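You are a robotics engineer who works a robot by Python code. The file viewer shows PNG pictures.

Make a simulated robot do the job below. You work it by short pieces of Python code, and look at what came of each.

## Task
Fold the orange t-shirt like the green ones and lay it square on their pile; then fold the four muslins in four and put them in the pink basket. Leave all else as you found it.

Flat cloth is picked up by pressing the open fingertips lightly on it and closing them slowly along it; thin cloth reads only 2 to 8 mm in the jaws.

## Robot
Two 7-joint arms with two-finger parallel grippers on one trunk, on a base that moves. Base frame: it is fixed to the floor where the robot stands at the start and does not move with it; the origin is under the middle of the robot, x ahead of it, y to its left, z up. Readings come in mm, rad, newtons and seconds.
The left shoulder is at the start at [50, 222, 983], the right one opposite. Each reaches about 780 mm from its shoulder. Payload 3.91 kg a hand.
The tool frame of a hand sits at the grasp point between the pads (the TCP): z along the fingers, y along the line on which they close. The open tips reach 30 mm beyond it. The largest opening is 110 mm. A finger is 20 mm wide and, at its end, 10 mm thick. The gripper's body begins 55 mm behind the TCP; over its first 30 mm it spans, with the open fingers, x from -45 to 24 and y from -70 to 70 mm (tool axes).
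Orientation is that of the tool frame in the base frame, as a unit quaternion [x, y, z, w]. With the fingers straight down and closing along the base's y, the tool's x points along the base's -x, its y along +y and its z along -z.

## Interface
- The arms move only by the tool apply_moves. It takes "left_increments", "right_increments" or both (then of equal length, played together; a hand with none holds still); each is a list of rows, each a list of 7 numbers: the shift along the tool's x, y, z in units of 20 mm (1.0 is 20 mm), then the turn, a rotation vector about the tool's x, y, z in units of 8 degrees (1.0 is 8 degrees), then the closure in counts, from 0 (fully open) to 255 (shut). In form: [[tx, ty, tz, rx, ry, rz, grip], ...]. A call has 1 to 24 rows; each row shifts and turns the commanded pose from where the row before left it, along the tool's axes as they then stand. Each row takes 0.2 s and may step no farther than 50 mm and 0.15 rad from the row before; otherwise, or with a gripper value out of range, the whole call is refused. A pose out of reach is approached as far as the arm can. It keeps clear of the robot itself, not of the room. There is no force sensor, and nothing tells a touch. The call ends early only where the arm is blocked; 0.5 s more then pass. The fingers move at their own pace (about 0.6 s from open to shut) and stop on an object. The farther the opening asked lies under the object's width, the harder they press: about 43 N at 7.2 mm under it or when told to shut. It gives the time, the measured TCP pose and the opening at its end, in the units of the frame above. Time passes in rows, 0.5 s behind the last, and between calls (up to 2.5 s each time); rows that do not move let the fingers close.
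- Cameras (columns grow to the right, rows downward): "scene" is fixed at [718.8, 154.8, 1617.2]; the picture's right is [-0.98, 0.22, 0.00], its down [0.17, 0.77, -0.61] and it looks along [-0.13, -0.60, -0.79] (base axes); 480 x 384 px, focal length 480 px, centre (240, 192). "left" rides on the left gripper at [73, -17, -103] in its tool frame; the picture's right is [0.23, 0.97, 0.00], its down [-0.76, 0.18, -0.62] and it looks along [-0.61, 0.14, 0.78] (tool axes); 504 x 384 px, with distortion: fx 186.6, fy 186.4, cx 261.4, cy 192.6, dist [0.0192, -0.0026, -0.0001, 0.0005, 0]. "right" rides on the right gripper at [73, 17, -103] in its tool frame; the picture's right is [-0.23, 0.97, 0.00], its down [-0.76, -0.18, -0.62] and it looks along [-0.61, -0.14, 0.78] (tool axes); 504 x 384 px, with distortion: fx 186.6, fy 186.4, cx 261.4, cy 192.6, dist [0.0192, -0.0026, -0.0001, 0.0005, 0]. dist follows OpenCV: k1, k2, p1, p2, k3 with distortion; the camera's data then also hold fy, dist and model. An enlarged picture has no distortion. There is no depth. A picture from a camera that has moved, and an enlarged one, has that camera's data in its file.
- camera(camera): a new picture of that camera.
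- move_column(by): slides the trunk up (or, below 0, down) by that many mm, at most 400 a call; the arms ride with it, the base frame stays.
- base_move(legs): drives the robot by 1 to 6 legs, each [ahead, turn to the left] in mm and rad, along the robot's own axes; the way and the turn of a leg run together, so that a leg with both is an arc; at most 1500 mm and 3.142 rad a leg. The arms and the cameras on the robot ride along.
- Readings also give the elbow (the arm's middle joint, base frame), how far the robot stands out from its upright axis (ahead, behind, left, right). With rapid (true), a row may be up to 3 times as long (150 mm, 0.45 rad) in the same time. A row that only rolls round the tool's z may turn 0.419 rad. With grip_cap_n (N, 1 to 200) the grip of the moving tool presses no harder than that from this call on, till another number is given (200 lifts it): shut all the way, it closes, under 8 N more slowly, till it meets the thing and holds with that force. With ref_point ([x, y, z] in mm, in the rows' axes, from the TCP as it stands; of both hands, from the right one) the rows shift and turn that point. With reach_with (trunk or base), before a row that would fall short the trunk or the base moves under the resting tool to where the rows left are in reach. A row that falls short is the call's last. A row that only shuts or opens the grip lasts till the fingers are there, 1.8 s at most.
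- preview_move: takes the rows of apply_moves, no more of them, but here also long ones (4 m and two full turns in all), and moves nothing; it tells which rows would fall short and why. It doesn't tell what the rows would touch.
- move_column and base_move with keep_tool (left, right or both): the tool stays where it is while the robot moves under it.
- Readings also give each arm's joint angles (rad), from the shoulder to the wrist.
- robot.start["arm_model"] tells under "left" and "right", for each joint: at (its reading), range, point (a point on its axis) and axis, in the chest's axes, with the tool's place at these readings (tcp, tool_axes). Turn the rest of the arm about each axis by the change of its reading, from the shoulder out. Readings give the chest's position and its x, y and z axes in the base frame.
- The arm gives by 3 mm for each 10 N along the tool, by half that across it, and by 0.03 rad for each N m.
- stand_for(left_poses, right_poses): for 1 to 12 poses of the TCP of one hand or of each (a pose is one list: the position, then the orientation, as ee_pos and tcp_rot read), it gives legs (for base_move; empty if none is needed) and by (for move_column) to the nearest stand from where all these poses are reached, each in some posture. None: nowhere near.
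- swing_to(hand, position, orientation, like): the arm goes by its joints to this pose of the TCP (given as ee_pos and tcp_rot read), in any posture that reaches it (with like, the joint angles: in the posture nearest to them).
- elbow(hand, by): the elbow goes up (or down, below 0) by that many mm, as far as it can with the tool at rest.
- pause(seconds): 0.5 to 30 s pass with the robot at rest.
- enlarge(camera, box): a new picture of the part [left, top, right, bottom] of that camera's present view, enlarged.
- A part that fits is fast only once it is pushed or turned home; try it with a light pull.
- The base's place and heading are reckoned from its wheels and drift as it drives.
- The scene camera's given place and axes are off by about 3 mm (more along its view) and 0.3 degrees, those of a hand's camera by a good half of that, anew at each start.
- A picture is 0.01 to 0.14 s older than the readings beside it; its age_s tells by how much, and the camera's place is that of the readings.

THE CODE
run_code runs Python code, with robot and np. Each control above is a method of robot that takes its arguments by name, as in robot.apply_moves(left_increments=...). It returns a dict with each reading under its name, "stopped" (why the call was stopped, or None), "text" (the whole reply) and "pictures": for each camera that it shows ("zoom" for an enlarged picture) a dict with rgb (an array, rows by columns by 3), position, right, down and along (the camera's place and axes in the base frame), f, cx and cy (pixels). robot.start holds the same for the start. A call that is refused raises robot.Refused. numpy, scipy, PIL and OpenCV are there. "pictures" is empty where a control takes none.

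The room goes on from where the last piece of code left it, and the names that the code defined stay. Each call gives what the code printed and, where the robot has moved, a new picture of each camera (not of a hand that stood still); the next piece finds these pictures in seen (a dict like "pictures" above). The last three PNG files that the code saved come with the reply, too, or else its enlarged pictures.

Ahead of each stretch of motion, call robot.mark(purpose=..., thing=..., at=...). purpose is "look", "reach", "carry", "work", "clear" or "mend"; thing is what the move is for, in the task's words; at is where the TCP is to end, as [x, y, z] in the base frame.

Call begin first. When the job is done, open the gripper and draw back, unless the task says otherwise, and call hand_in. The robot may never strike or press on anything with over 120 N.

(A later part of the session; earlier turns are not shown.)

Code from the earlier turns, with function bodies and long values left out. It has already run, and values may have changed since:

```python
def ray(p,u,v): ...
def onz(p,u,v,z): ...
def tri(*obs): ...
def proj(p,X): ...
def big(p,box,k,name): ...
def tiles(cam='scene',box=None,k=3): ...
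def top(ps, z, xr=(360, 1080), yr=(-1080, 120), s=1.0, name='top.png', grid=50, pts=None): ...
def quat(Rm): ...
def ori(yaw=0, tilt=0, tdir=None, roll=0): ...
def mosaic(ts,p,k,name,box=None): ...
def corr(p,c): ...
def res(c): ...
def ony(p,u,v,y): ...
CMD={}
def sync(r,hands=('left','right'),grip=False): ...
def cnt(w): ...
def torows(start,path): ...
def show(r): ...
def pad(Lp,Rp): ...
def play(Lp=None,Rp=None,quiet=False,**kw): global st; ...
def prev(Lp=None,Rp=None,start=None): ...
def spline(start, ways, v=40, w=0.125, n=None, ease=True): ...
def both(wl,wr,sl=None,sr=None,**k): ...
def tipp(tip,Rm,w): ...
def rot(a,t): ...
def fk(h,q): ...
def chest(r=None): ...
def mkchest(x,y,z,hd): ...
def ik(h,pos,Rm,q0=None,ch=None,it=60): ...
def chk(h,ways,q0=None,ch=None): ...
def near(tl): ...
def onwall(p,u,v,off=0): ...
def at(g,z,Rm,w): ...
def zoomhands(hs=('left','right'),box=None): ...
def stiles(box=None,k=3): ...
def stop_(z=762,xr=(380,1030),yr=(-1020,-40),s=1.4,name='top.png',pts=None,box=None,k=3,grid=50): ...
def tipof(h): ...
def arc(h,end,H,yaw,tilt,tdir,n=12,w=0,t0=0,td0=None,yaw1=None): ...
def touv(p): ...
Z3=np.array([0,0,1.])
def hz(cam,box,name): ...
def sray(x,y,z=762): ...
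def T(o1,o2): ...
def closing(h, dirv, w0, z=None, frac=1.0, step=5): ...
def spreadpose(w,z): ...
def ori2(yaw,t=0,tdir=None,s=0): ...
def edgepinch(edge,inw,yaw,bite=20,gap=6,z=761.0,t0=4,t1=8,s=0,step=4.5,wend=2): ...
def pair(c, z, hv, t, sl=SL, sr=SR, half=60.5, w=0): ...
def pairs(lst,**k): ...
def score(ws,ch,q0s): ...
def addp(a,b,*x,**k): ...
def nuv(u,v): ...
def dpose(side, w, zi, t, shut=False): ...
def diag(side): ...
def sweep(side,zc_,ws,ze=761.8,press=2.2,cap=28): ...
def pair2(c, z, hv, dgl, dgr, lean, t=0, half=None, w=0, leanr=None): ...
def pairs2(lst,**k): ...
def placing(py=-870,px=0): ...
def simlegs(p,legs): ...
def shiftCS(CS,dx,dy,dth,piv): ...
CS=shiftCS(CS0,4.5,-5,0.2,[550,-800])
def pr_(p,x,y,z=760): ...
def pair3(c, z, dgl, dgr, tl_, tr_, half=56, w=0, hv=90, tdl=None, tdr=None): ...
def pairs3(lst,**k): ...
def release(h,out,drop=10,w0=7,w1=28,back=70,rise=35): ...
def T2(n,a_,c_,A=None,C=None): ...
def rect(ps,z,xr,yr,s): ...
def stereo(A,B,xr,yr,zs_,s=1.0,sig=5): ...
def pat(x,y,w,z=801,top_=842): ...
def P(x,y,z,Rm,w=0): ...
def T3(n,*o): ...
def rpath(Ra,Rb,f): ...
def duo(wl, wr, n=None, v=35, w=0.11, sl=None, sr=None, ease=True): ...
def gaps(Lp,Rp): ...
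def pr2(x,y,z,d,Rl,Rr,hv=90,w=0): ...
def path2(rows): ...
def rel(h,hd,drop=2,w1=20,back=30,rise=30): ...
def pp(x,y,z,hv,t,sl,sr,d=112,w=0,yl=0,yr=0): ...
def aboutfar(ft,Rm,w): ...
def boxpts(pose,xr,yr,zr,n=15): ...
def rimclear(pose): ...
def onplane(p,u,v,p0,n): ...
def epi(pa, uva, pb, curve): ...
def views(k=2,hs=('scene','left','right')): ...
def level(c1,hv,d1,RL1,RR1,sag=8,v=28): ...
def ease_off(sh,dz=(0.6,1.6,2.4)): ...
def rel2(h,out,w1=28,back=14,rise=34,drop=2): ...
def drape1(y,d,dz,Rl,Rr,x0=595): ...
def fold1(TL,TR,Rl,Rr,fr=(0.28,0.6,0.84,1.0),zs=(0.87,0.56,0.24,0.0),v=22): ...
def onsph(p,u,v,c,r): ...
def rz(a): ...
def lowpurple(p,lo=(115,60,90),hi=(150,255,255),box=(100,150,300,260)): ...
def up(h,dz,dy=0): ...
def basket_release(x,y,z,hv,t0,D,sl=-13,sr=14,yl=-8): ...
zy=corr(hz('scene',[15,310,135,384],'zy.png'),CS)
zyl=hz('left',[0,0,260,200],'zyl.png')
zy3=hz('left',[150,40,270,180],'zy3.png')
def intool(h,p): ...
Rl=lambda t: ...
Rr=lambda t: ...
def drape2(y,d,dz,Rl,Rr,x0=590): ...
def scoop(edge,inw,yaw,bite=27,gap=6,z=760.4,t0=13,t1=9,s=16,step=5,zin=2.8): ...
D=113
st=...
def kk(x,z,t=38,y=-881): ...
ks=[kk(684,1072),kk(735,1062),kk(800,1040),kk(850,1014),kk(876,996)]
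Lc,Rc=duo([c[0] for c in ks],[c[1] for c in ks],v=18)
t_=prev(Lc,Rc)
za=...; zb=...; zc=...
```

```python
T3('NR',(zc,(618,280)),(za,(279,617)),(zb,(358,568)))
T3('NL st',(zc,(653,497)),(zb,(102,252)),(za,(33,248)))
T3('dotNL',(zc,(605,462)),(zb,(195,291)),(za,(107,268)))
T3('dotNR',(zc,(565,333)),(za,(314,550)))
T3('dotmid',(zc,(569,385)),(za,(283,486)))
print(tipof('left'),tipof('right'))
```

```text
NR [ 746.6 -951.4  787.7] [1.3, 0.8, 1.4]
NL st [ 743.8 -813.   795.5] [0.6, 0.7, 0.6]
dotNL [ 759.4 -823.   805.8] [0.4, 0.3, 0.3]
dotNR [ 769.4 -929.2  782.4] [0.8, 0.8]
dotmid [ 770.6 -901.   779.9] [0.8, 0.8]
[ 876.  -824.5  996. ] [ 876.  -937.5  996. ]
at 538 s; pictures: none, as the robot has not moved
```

```python
robot.mark(purpose='work',thing='white muslin',at=[747,-880,832])
def ppz(x,y,z,hv,t,dz,d,sl=-12,sr=14,yl=-8,w=0):
    a,b=pp(x,y,z,hv,t,sl,sr,d=d,yl=yl,w=w);return (a[0]+Z3*dz/2,a[1],a[2]),(b[0]-Z3*dz/2,b[1],b[2])
ks=[ppz(880,-881,955,90,38,2,D),ppz(850,-881,918,92,34,6,D),ppz(806,-880,876,94,27,10,D),ppz(774,-880,836,96,21,13,D),ppz(753,-880,805,96,16,15,D+1)]
Lc,Rc=duo([c[0] for c in ks],[c[1] for c in ks],v=20)
t_=prev(Lc,Rc);print(len(Lc),t_,rimclear(Lc[-1]),rimclear(Rc[-1]))
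if 'short' not in t_:
    play(Lc,Rc)
    zc=corr(hz('scene',[60,25,190,135],'zc.png'),CS)
    za=hz('right',[150,0,420,214],'za.png')
    zb=hz('left',[150,20,420,214],'zb.png')
```

```text
14 every row is in reach (np.float64(61.5), np.float64(75.9)) (np.float64(35.6), None)
left [ 737.5 -819.7  842.2] err [-1.7 -1.8  1.3] ang 0.3 w 1.6 q [1.96, 0.04, -2.07, 1.23, -1.23, 1.04, 2.82] elb [578.0, -527.0, 1091.0]
right [ 752.7 -944.8  826. ] err [ 1.  -0.1  0.5] ang 0.2 w 2.5 q [1.48, 0.56, -1.35, 1.2, -1.55, 1.37, -1.31] elb [436.0, -1089.0, 966.0]
t 540.8 chest [210.8, -665.9, 984.6] stopped None
at 541 s; pictures: scene, right, left, zc.png, za.png, zb.png
```

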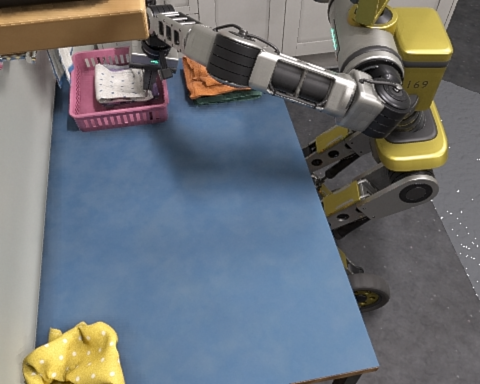

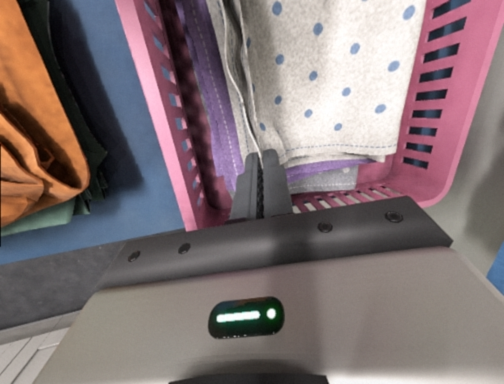

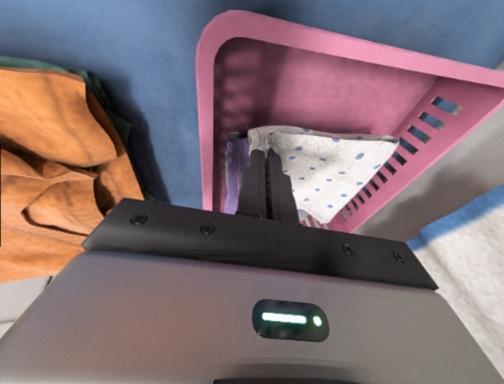

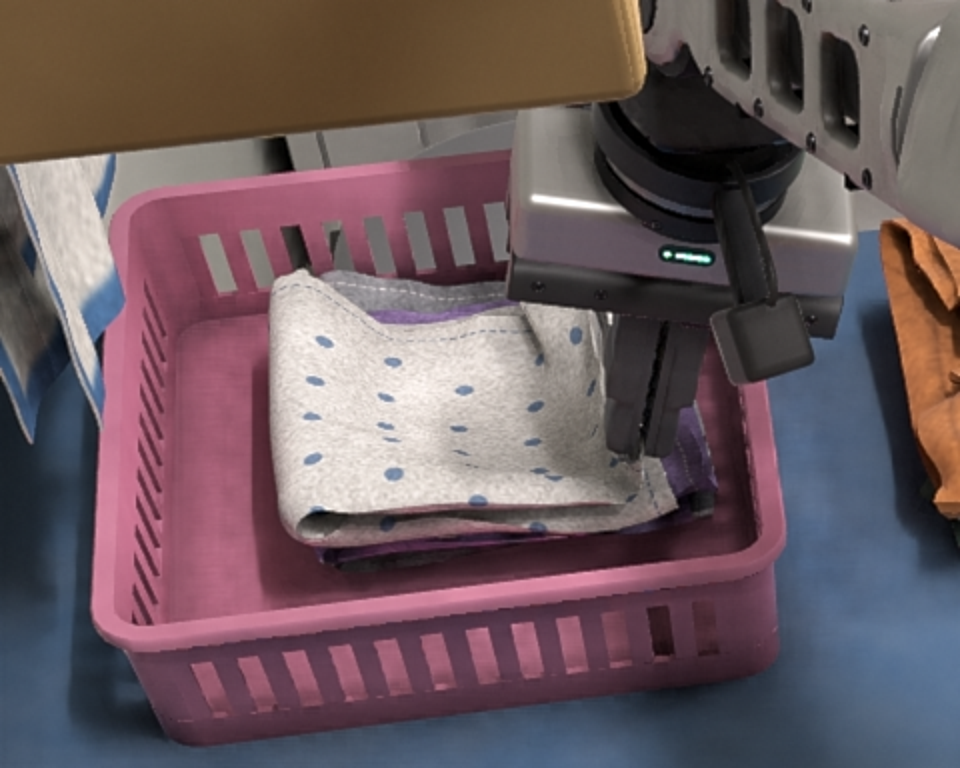

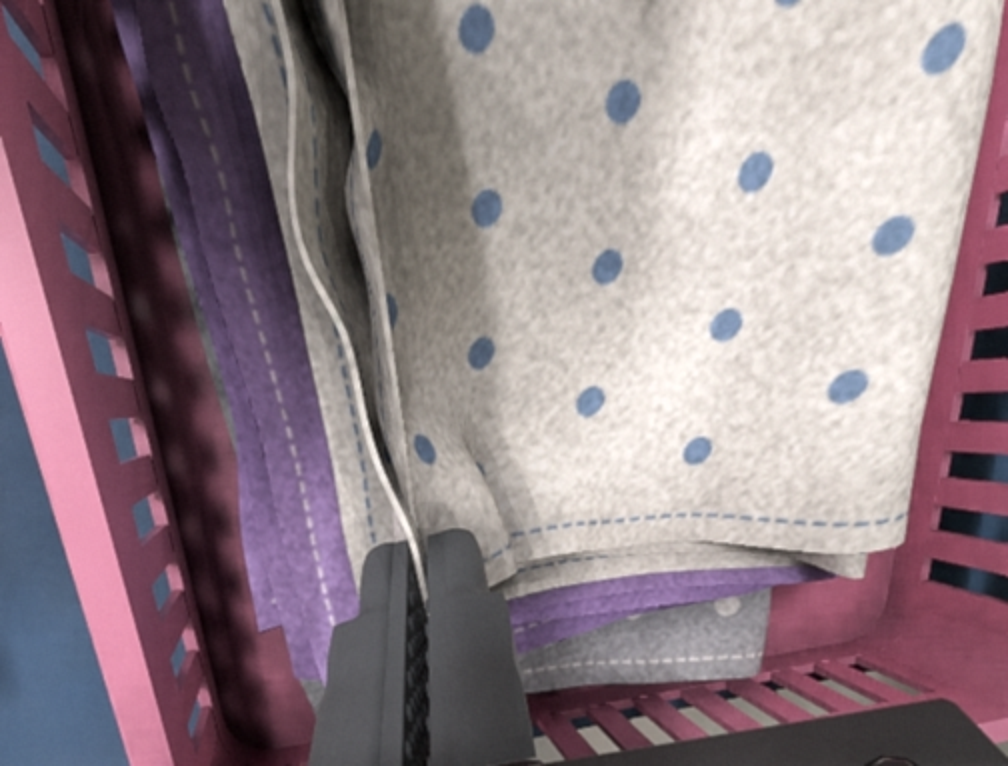

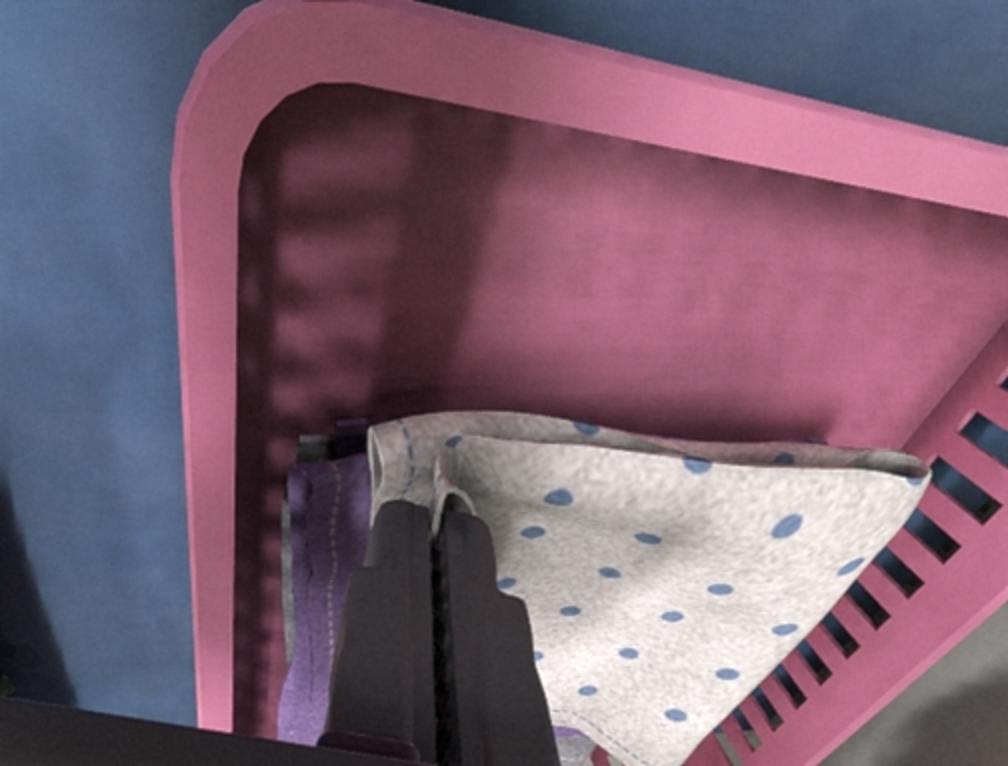

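```python
robot.mark(purpose='clear',thing='white muslin',at=[725,-880,895])
def basket_release(x,y,z,hv,t0,dz,D):
    ks=[ppz(x+a,y,z+b,hv,t0+c,dz,D,w=w) for a,b,c,w in ((-4,0.5,-4,12),(-8,1.5,-8,24),(-10,6,-8,24),(-13,15,-8,24),(-17,30,-6,30),(-21,48,-2,30),(-23,58,0,30))]
    return [k[0] for k in ks],[k[1] for k in ks]
Lc,Rc=basket_release(753,-880,805,96,16,15,D+1)
t_=prev(Lc,Rc);print(t_,[rimclear(p) for p in Rc[:3]])
if 'short' not in t_:
    play(Lc,Rc)
    zc=corr(hz('scene',[60,25,190,135],'zc.png'),CS)
    za=hz('right',[150,0,420,214],'za.png')
    zb=hz('left',[150,20,420,214],'zb.png')
```

```text
every row is in reach [(np.float64(40.8), None), (np.float64(45.4), None), (np.float64(49.9), None)]
left [ 714.4 -818.8  900. ] err [-1.8 -0.9  1.1] ang 0.4 w 30.1 q [2.08, 0.06, -2.0, 1.3, -1.18, 1.13, 2.85] elb [566.0, -516.0, 1123.0]
right [ 729.8 -944.6  884.8] err [1.1 0.1 1.3] ang 0.3 w 29.6 q [1.58, 0.62, -1.31, 1.31, -1.51, 1.48, -1.23] elb [426.0, -1101.0, 991.0]
t 542.7 chest [211.0, -665.9, 984.6] stopped None
at 543 s; pictures: scene, right, left, zc.png, za.png, zb.png
```

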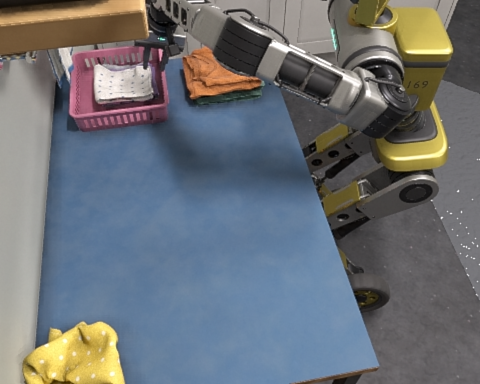

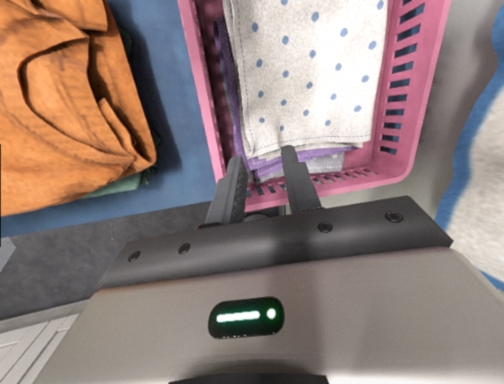

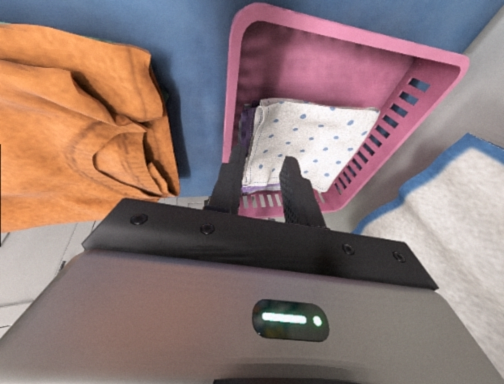

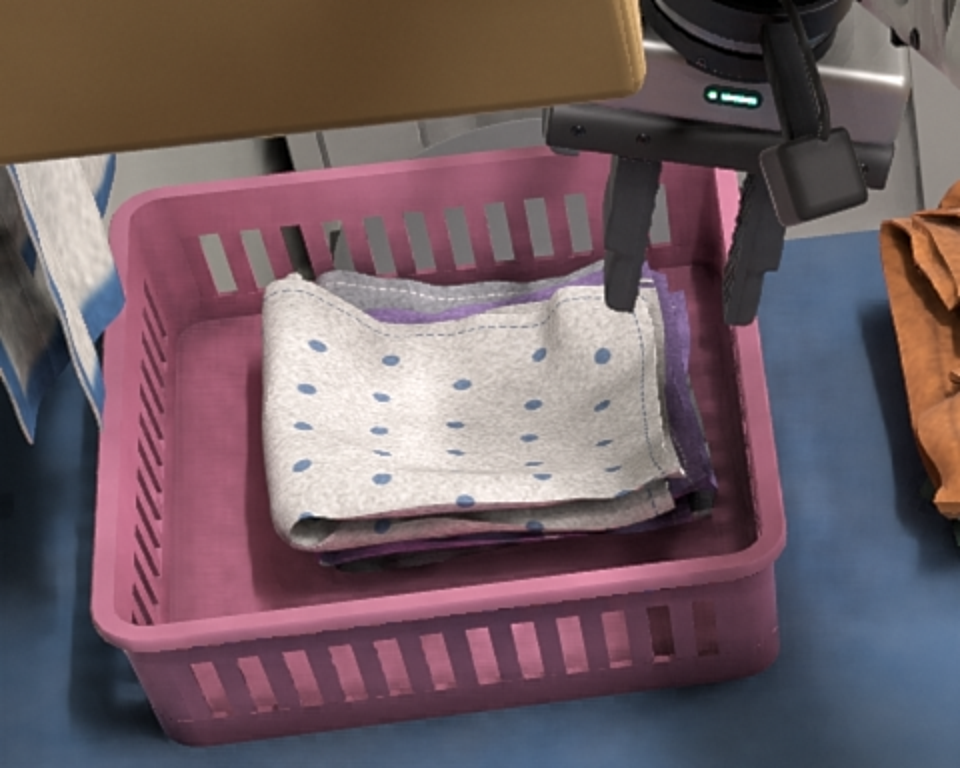

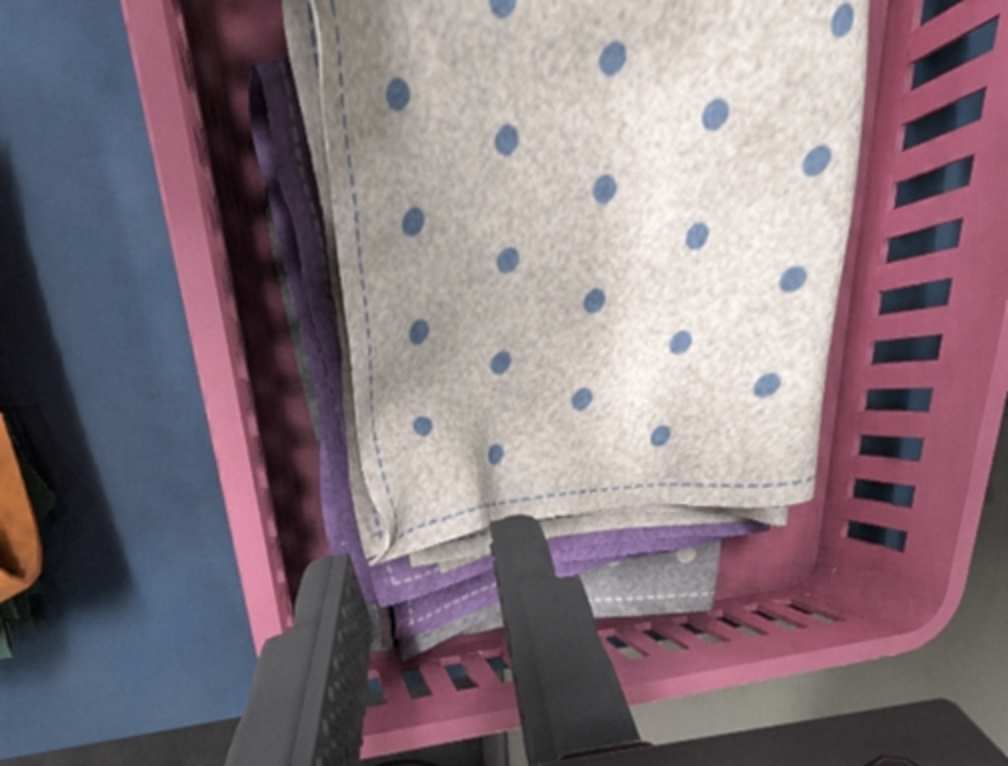

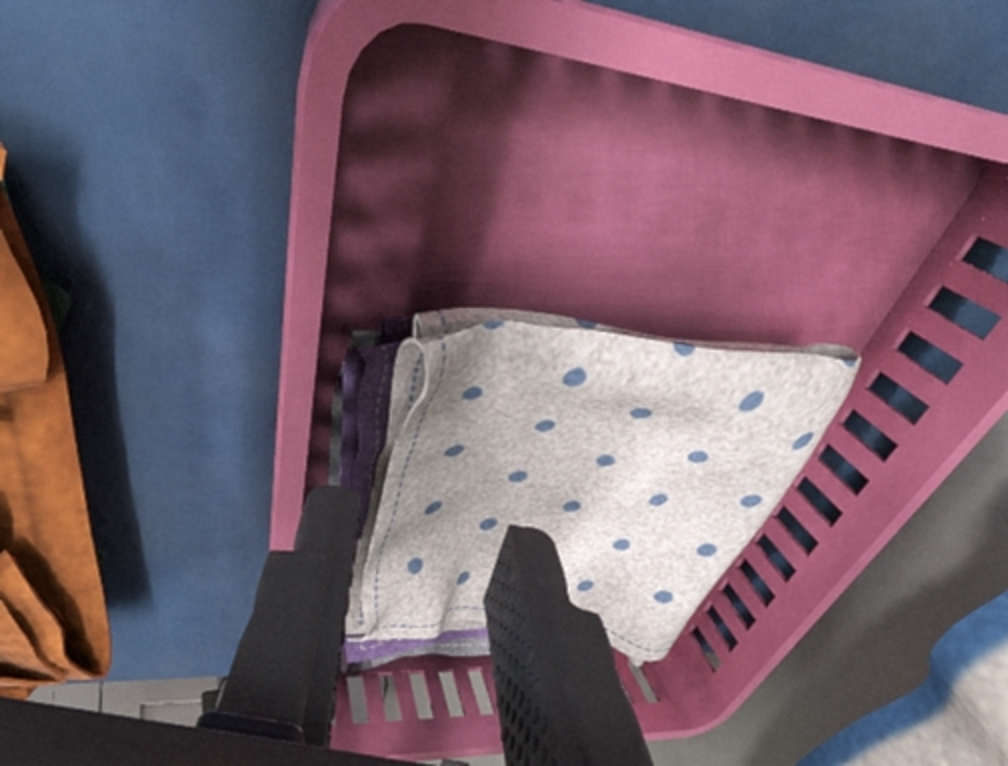

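```python
zyn=corr(hz('scene',[30,312,95,364],'zyn.png'),CS)
T3('tip',(zyl,(950,45)),(zy3,(722,282)))
T3('tip3',(zyl,(950,45)),(zy3,(722,282)),(zy,(290,317)))
T3('hem foot',(zyl,(845,104)),(zy3,(603,285)))
cur=[(950,45),(925,28),(895,18),(870,40),(855,75),(845,104)]
for uv in [(706,245),(685,207),(665,197),(640,207),(618,240)]:
    X,e,q=epi(zy3,uv,zyl,cur);print('arch',uv,np.round(X,1),round(e,1),np.round(q))
print([np.round(onz(zy3,u/2,v/2,z)) for u,v,z in [(610,272,762),(660,275,762),(722,282,762)]])
top([zyl,zyn],770,xr=(840,1030),yr=(-280,-60),s=4,name='top.png',grid=20)
```

```text
tip [ 978.6 -245.5  770. ] [0.3, 0.3]
tip3 [ 979.9 -246.6  770.7] [2.0, 1.6, 3.5]
hem foot [ 957.7 -225.1  778.6] [0.4, 0.4]
arch (706, 245) [ 975.2 -241.8  779. ] 0.0 [934.  34.]
arch (685, 207) [ 971.5 -237.3  787.5] 0.0 [910.  23.]
arch (665, 197) [ 969.9 -233.7  789.4] 0.0 [891.  21.]
arch (640, 207) [ 966.1 -229.9  789. ] 0.0 [871.  39.]
arch (618, 240) [ 960.9 -227.2  785.5] 0.0 [856.  73.]
[array([ 984., -223.,  762.]), array([ 987., -233.,  762.]), array([ 990., -246.,  762.])]
at 543 s; pictures: zyn.png, top.png
```

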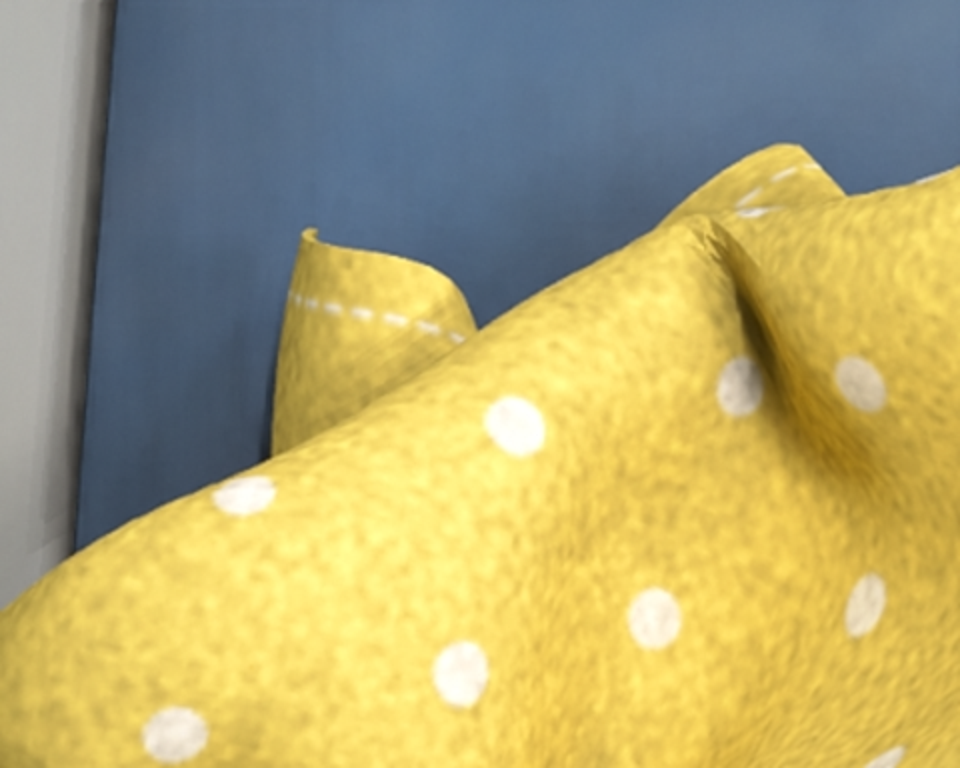

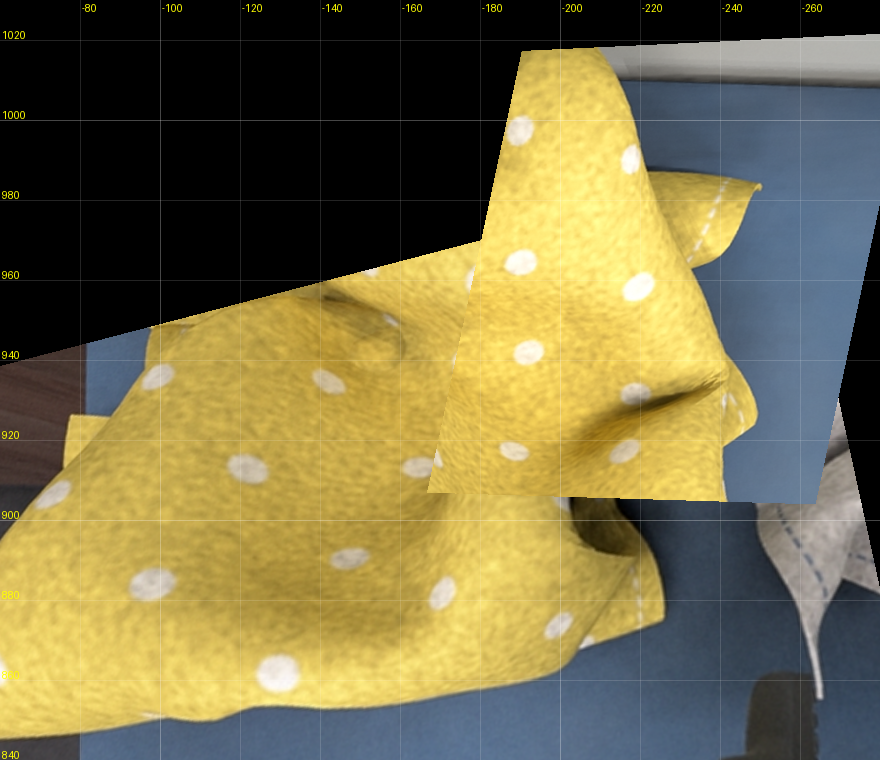

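```python
def frame(d,c):
    d=np.array(d,float);d/=np.linalg.norm(d);c=np.array(c,float);c-=d*(c@d);c/=np.linalg.norm(c);return np.stack([np.cross(c,d),c,d],1)
RY=frame([0.52,0.50,-0.69],[0.83,-0.46,0.28]);print(RY.T)
TY=np.array([977.,-234,772])
def envelope(pose):
    B=np.vstack([boxpts(pose,(-45,24),(-70,70),(-85,-55)),boxpts(pose,(50,95),(-40,10),(-125,-85))])
    w=pose[2]/2;F=np.vstack([boxpts(pose,(-10,10),(w,w+10),(5,30)),boxpts(pose,(-10,10),(-w-10,-w),(5,30))])
    return dict(body_x=B[:,0].max().round(1),body_z=B[:,2].min().round(1),fing_x=F[:,0].max().round(1),fing_z=F[:,2].min().round(1))
print(envelope(tipp(TY,RY,14)))
pre=tipp(TY-RY[:,2]*48,RY,20)
wl=[tipp([735,-740,890],ori2(266,18,0,-6),30),tipp([820,-500,885],ori2(258,24,0,12),26),tipp([905,-320,850],rpath(ori2(255,26,0,20),RY,0.5),22),pre]
Lp=spline(CMD['left'],wl,v=45)
print(len(Lp),prev(Lp+[tipp(TY,RY,14)]));chk('left',wl+[tipp(TY,RY,14)],np.array(st['left_joint angles']))
print('wall',[np.round(onz(zyn,u/2,v/2,760.2)) for u,v in [(115,30),(95,300),(78,540)]])
```

```text
[[ 0.2  0.7  0.7]
 [ 0.8 -0.5  0.3]
 [ 0.5  0.5 -0.7]]
{'body_x': np.float64(995.4), 'body_z': np.float64(780.7), 'fing_x': np.float64(993.0), 'fing_z': np.float64(760.5)}
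15 every row is in reach
  l [ 726. -737.  918.] e0 a0 [2.15, 0.28, -2.0, 1.49, -1.26, 1.21, 2.81] [ 564. -451. 1136.]
  l [ 807. -506.  911.] e0 a0 [2.08, 0.76, -1.99, 1.61, -1.71, 1.44, 2.43] [ 548. -316. 1089.]
  l [ 890. -333.  873.] e0 a0 [1.86, 0.93, -1.93, 1.3, -2.07, 1.31, 1.96] [ 539. -278. 1033.]
  l [ 936. -273.  826.] e0 a0 [1.66, 0.84, -1.88, 0.96, -2.17, 1.11, 1.74] [ 560. -301.  998.]
  l [ 961. -249.  793.] e0 a0 [1.53, 0.72, -1.82, 0.62, -2.11, 0.95, 1.59] [ 578. -334.  971.]
wall [array([1011., -287.,  760.]), array([1012., -251.,  760.]), array([1013., -221.,  760.])]
at 543 s; pictures: scene
```

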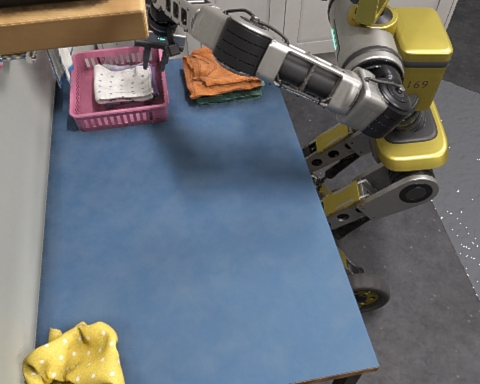

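```python
robot.mark(purpose='reach',thing='yellow muslin',at=[936,-273,826])
play(Lp)
zb=hz('left',[190,70,350,200],'zb.png')
zyn=corr(hz('scene',[30,300,110,364],'zyn.png'),CS)
```

```text
left [ 935.9 -274.6  824.2] err [-0.5 -1.5 -1.7] ang 0.4 w 20.6 q [1.8, 0.8, -2.19, 0.96, -1.99, 1.01, 1.8] elb [563.0, -310.0, 1023.0]
right [ 729.7 -944.5  884.3] err [1.  0.2 0.8] ang 0.4 w 29.6 q [1.58, 0.62, -1.31, 1.3, -1.51, 1.49, -1.23] elb [426.0, -1101.0, 991.0]
t 546.3 chest [210.9, -665.9, 983.9] stopped None
at 546 s; pictures: scene, left, zb.png, zyn.png
```

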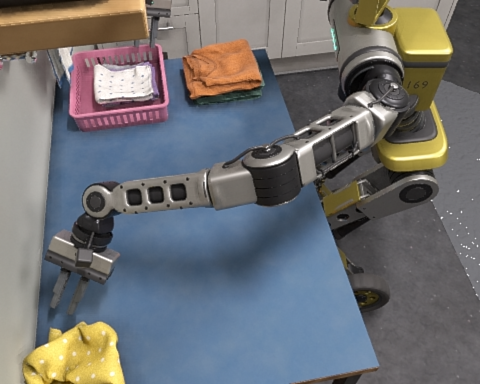

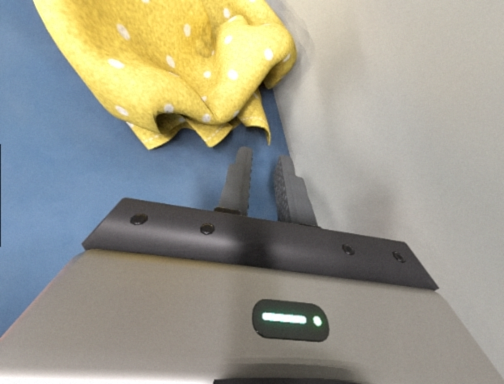

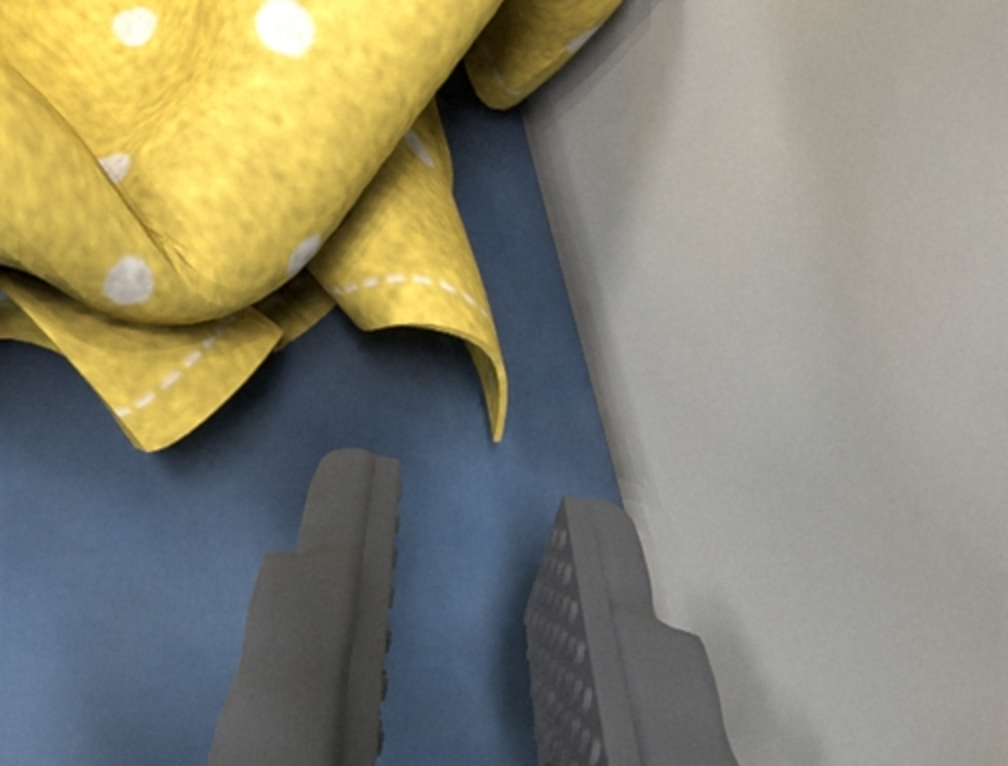

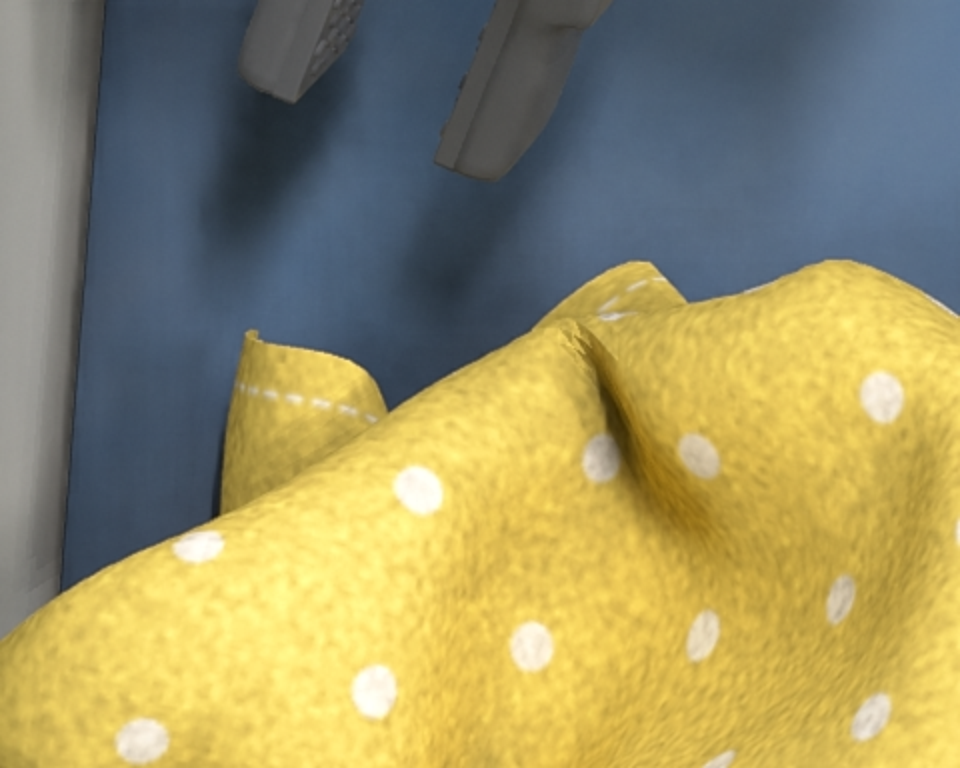

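```python
print(tipof('left'),st['left_grip_width'])
tipY=T3('tip',(zb,(497,442)),(zy3,(722,282)),(zyl,(950,45)))
cur=[(497,442),(503,400),(497,365),(475,340),(440,327),(400,324),(365,330)]
archp=[tipY]
for uv in [(706,245),(685,207),(665,197),(640,207),(618,240),(603,285)]:
    X,e,q=epi(zy3,uv,zb,cur);archp.append(X);print('arch',uv,np.round(X,1),round(e,1),np.round(q))
curl=[(497,442),(487,400),(478,370),(468,345)]
for uv in [(690,278),(660,275),(630,273)]:
    X,e,q=epi(zy3,uv,zb,curl);print('lower',uv,np.round(X,1),round(e,1),np.round(q),np.round(RY.T@(X-TY),1))
for X in archp: print(np.round(RY.T@(X-TY),1))
```

```text
[ 952.  -258.   805.2] 20.6
tip [ 980.2 -245.2  769.2] [1.5, 0.7, 1.1]
arch (706, 245) [ 979.9 -241.6  775.8] 0.0 [501. 417.]
arch (685, 207) [ 976.5 -237.   784.3] 0.1 [499. 379.]
arch (665, 197) [ 974.1 -233.4  786.7] 0.0 [487. 354.]
arch (640, 207) [ 970.8 -229.4  785.8] 0.0 [459. 334.]
arch (618, 240) [ 972.9 -225.7  777. ] 0.0 [440. 327.]
arch (603, 285) [ 985.9 -221.6  757.1] 0.0 [449. 330.]
lower (690, 278) [ 985.  -239.4  764.3] 0.1 [491. 417.] [-7.6  7.   6.8]
lower (660, 275) [ 986.4 -233.1  762.3] 0.0 [482. 384.] [-4.1  4.6 12.1]
lower (630, 273) [ 986.9 -226.8  760.6] 0.0 [470. 351.] [-0.6  1.6 16.7]
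[-9.4  7.1 -2. ]
[-2.5  7.1 -4.9]
[  5.8   4.5 -10.2]
[  9.7   1.5 -11.3]
[ 11.4  -3.3 -10.4]
[ 8.6 -5.8 -1.4]
[ 0.7 -2.7 21.2]
at 546 s; pictures: none, as the robot has not moved
```

```python
RY=frame([0.54,0.64,-0.545],[0.82,-0.53,0.19]);TY=np.array([983.,-229.5,773.3])
print(envelope(tipp(TY,RY,18)))
Lp=spline(CMD['left'],[tipp(TY-RY[:,2]*30-Z3*3,RY,18),tipp(TY-RY[:,2]*14-Z3*4,RY,18),tipp(TY,RY,18)],v=11,w=0.1)
print([np.round(p[0]+30*p[1][:,2],1).tolist() for p in Lp]);print([envelope(p)['body_z'] for p in Lp])
t_=prev(Lp);print(len(Lp),t_);chk('left',[Lp[-1]],np.array(st['left_joint angles']))
if 'short' not in t_ and min(envelope(p)['body_z'] for p in Lp)>764:
    robot.mark(purpose='reach',thing='yellow muslin',at=[967,-249,790])
    play(Lp)
    zb=hz('left',[200,100,330,205],'zb.png')
    zyn=corr(hz('scene',[30,300,110,364],'zyn.png'),CS)
```

```text
{'body_x': np.float64(998.8), 'body_z': np.float64(769.6), 'fing_x': np.float64(1000.3), 'fing_z': np.float64(761.5)}
[[954.5, -257.1, 801.3], [959.6, -254.2, 794.5], [964.6, -250.4, 788.8], [969.5, -246.2, 783.0], [974.4, -239.7, 777.7], [980.0, -233.1, 774.4], [983.0, -229.5, 773.3]]
[np.float64(807.9), np.float64(796.8), np.float64(786.8), np.float64(779.3), np.float64(774.0), np.float64(770.6), np.float64(769.6)]
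7 every row is in reach
  l [ 967. -249.  790.] e0 a0 [1.53, 0.65, -2.01, 0.61, -2.26, 0.95, 1.74] [ 585. -352.  966.]
left [ 965.8 -250.9  787.9] err [-1.  -2.2 -1.8] ang 0.5 w 18.6 q [1.58, 0.63, -2.16, 0.62, -2.15, 0.92, 1.78] elb [587.0, -356.0, 974.0]
right [ 729.6 -944.6  884.3] err [0.9 0.1 0.8] ang 0.4 w 29.6 q [1.58, 0.62, -1.31, 1.3, -1.51, 1.49, -1.23] elb [426.0, -1101.0, 991.0]
t 548.0 chest [210.8, -666.0, 984.2] stopped None
at 548 s; pictures: scene, left, zb.png, zyn.png
```

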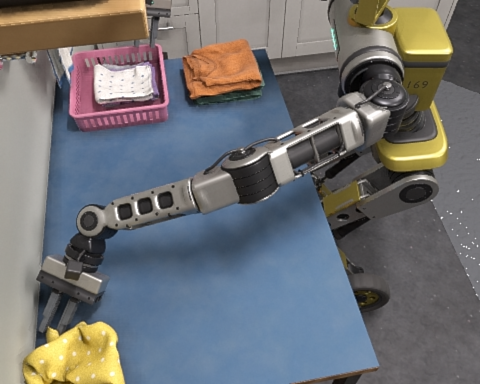

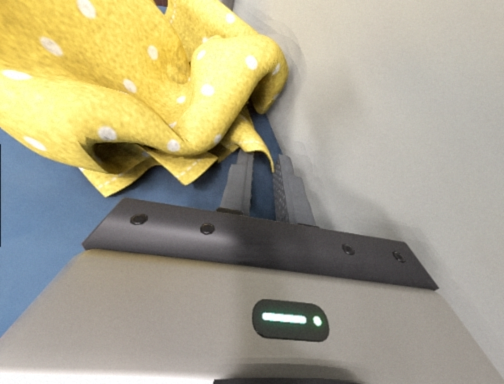

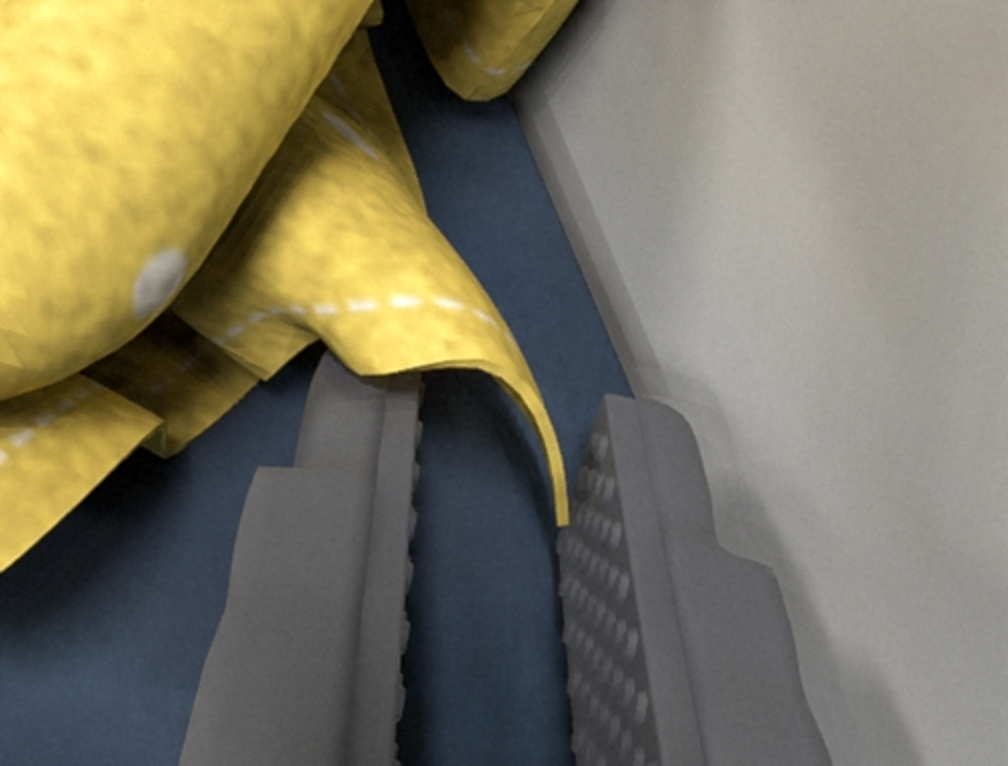

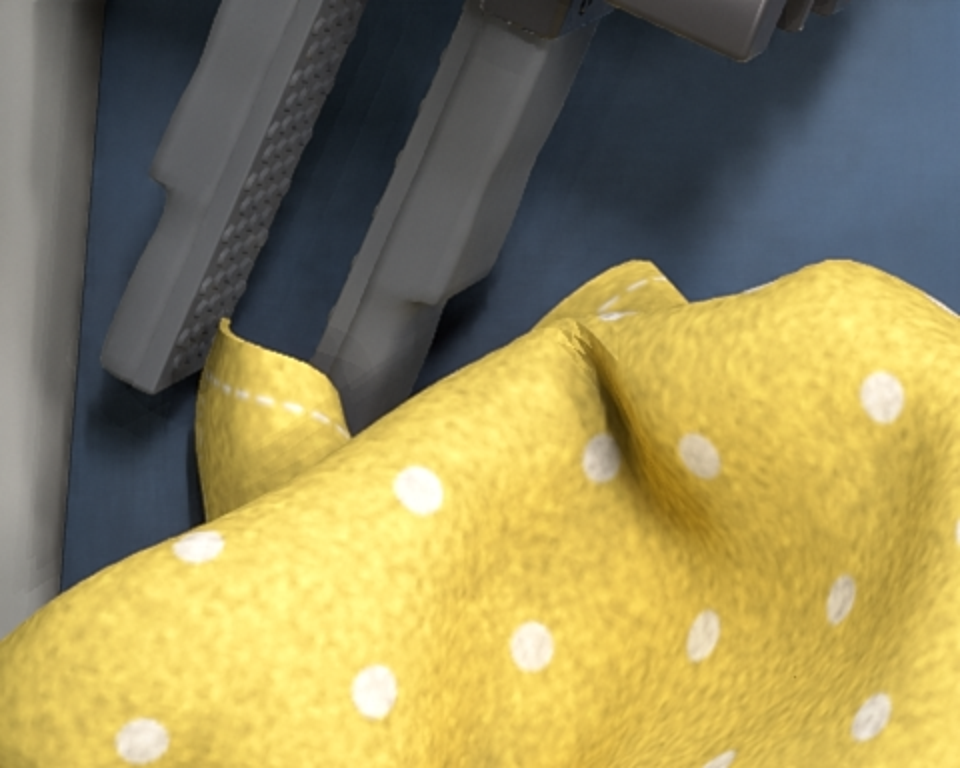

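```python
c_=RY[:,1]
T1=TY+np.array([0,3.5,0])+2*c_-Z3*0.3;T2=TY+np.array([0,7,0])+3.5*c_-Z3*0.8
Lp=[tipp(T1,RY,14),tipp(T2,RY,9),tipp(T2,RY,0),tipp(T2,RY,0)]
print([envelope(p) for p in Lp[:2]])
t_=prev(Lp);print(t_)
if 'short' not in t_:
    play(Lp)
    zb=hz('left',[200,100,330,205],'zb.png')
    zyn=corr(hz('scene',[30,300,110,364],'zyn.png'),CS)
```

```text
[{'body_x': np.float64(1000.5), 'body_z': np.float64(769.7), 'fing_x': np.float64(1000.3), 'fing_z': np.float64(762.0)}, {'body_x': np.float64(1001.7), 'body_z': np.float64(769.4), 'fing_x': np.float64(999.5), 'fing_z': np.float64(762.2)}]
every row is in reach
left [ 969.1 -245.6  787.3] err [-0.6 -2.  -2.2] ang 0.3 w 1.9 q [1.56, 0.61, -2.15, 0.56, -2.13, 0.9, 1.74] elb [589.0, -361.0, 969.0]
right [ 729.7 -944.5  884.3] err [1.  0.2 0.8] ang 0.4 w 29.6 q [1.58, 0.62, -1.31, 1.3, -1.51, 1.49, -1.23] elb [426.0, -1101.0, 991.0]
t 554.1 chest [210.9, -665.9, 984.1] stopped None
at 554 s; pictures: scene, left, zb.png, zyn.png
```

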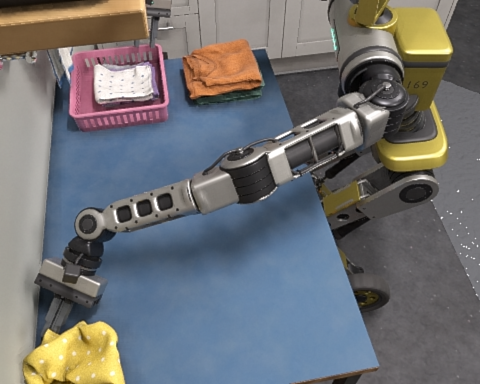

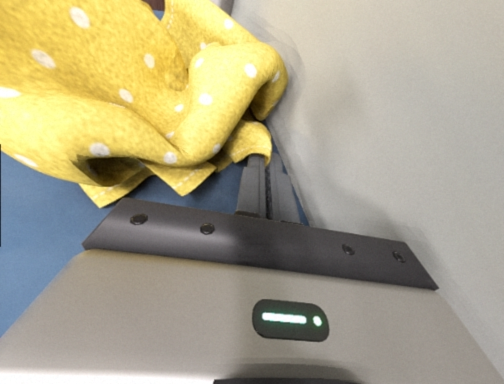

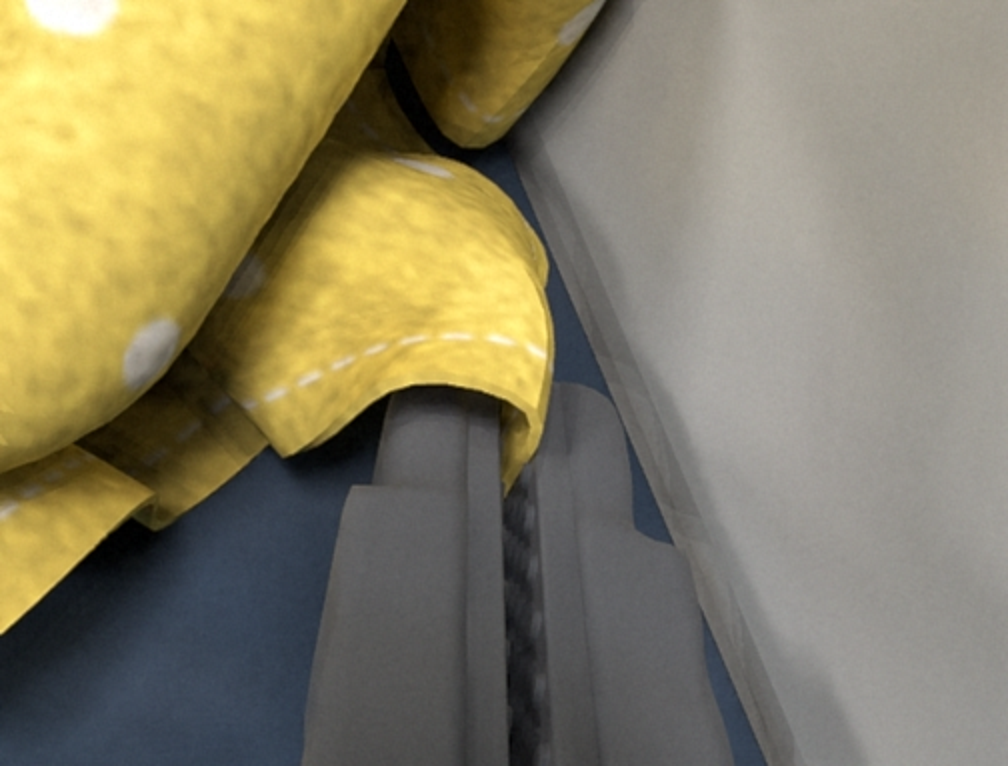

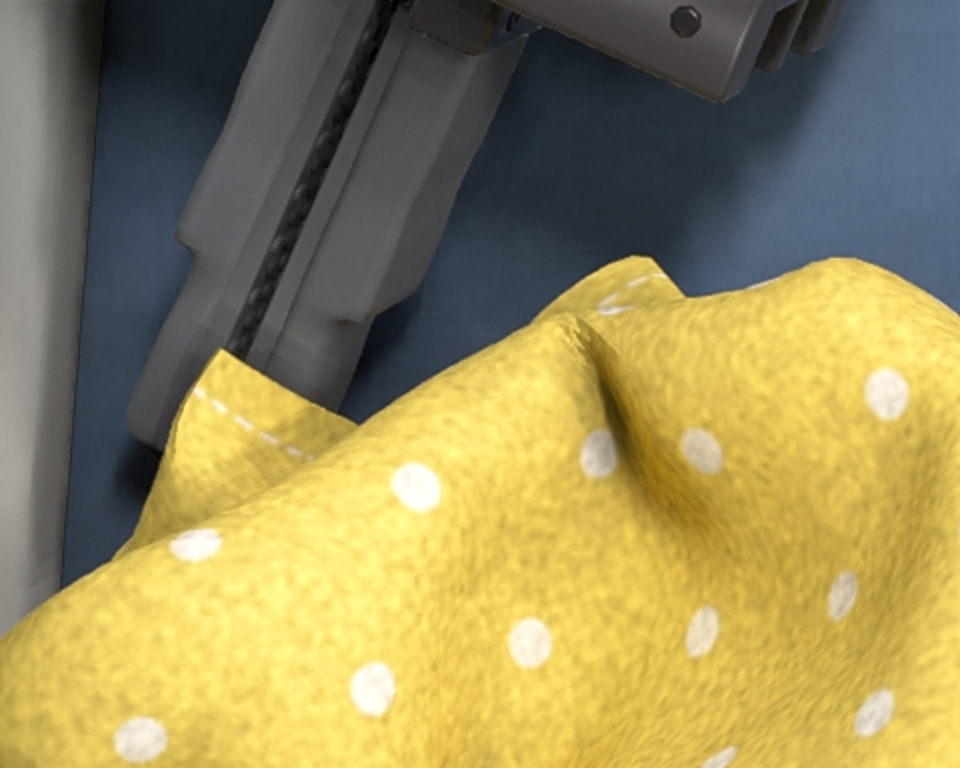

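```python
RH2=ori(192,35,52);Rpre=ori2(-125,0,0,74)
wl=[tipp([972,-255,788],rpath(RY,RH2,0.08),0),tipp([922,-325,860],rpath(RY,RH2,0.3),0),tipp([830,-410,1010],rpath(RY,RH2,0.6),0),tipp([742,-480,1122],rpath(RY,RH2,0.85),0),tipp([680,-520,1176],RH2,0)]
wr=[tipp([728,-925,868],ori2(-88,15,0,17),30),tipp([715,-880,895],ori2(-90,13,0,30),32),tipp([690,-800,930],ori2(-96,8,0,50),36),tipp([664,-715,942],ori2(-110,3,0,66),40),tipp([645,-660,944],Rpre,40)]
Lc,Rc=duo(wl,wr,v=30)
t_=prev(Lc,Rc);print(len(Lc),t_)
chk('left',wl,np.array(st['left_joint angles']));chk('right',wr,np.array(st['right_joint angles']))
print([rimclear(p) for p in Rc[::4]],max(envelope(p)['body_x'] for p in Lc))
if 'short' not in t_ and max(envelope(p)['body_x'] for p in Lc)<1003:
    robot.mark(purpose='carry',thing='yellow muslin',at=[670,-534,1200])
    play(Lc,Rc);st=robot.pause(seconds=4);V=views()
```

```text
21 every row is in reach
  l [ 956. -274.  805.] e0 a0 [1.6, 0.71, -1.99, 0.8, -2.29, 1.06, 1.71] [ 579. -336.  984.]
  l [ 906. -342.  879.] e0 a0 [1.81, 0.82, -1.93, 1.24, -2.24, 1.39, 1.55] [ 559. -306. 1029.]
  l [ 816. -425. 1032.] e0 a0 [2.25, 0.74, -1.98, 1.46, -1.87, 1.75, 1.29] [ 529. -317. 1123.]
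  l [ 730. -494. 1146.] e0 a0 [2.61, 0.49, -2.13, 1.35, -1.41, 1.89, 1.06] [ 477. -370. 1213.]
  l [ 669. -534. 1201.] e0 a0 [2.78, 0.31, -2.2, 1.23, -1.15, 1.99, 0.9] [ 436. -410. 1249.]
  r [ 721. -934.  896.] e0 a0 [1.64, 0.64, -1.38, 1.35, -1.42, 1.45, -1.14] [  420. -1106.  1004.]
  r [ 709. -895.  920.] e0 a0 [1.63, 0.64, -1.35, 1.36, -1.22, 1.4, -1.11] [  419. -1107.  1004.]
  r [ 685. -823.  949.] e0 a0 [1.54, 0.66, -1.24, 1.5, -1.02, 1.2, -0.94] [  417. -1110.   982.]
  r [ 654. -741.  954.] e0 a0 [1.47, 0.7, -1.29, 1.86, -1.19, 0.68, -0.48] [  408. -1118.   964.]
  r [ 628. -684.  952.] e0 a0 [1.45, 0.61, -1.36, 2.13, -2.22, 0.55, 0.65] [  425. -1100.   957.]
[(np.float64(103.7), np.float64(90.3)), (np.float64(122.8), np.float64(105.9)), (np.float64(132.1), np.float64(115.1)), (np.float64(131.0), np.float64(115.7)), (np.float64(120.1), np.float64(109.2)), (None, np.float64(102.2))] 996.6
left [ 669.9 -533.8 1200.2] err [ 0.5 -0.2 -0.4] ang 0.3 w 1.9 q [2.75, 0.33, -2.16, 1.23, -1.18, 2.01, 0.92] elb [441.0, -407.0, 1246.0]
right [ 629.8 -683.4  951.7] err [ 1.3  0.2 -0.6] ang 0.4 w 39.6 q [1.31, 0.58, -1.22, 2.13, -2.17, 0.66, 0.51] elb [426.0, -1092.0, 924.0]
t 558.8 chest [211.0, -666.0, 984.3] stopped None
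at 563 s; pictures: scene, right, left, scene.png, left.png, right.png
```

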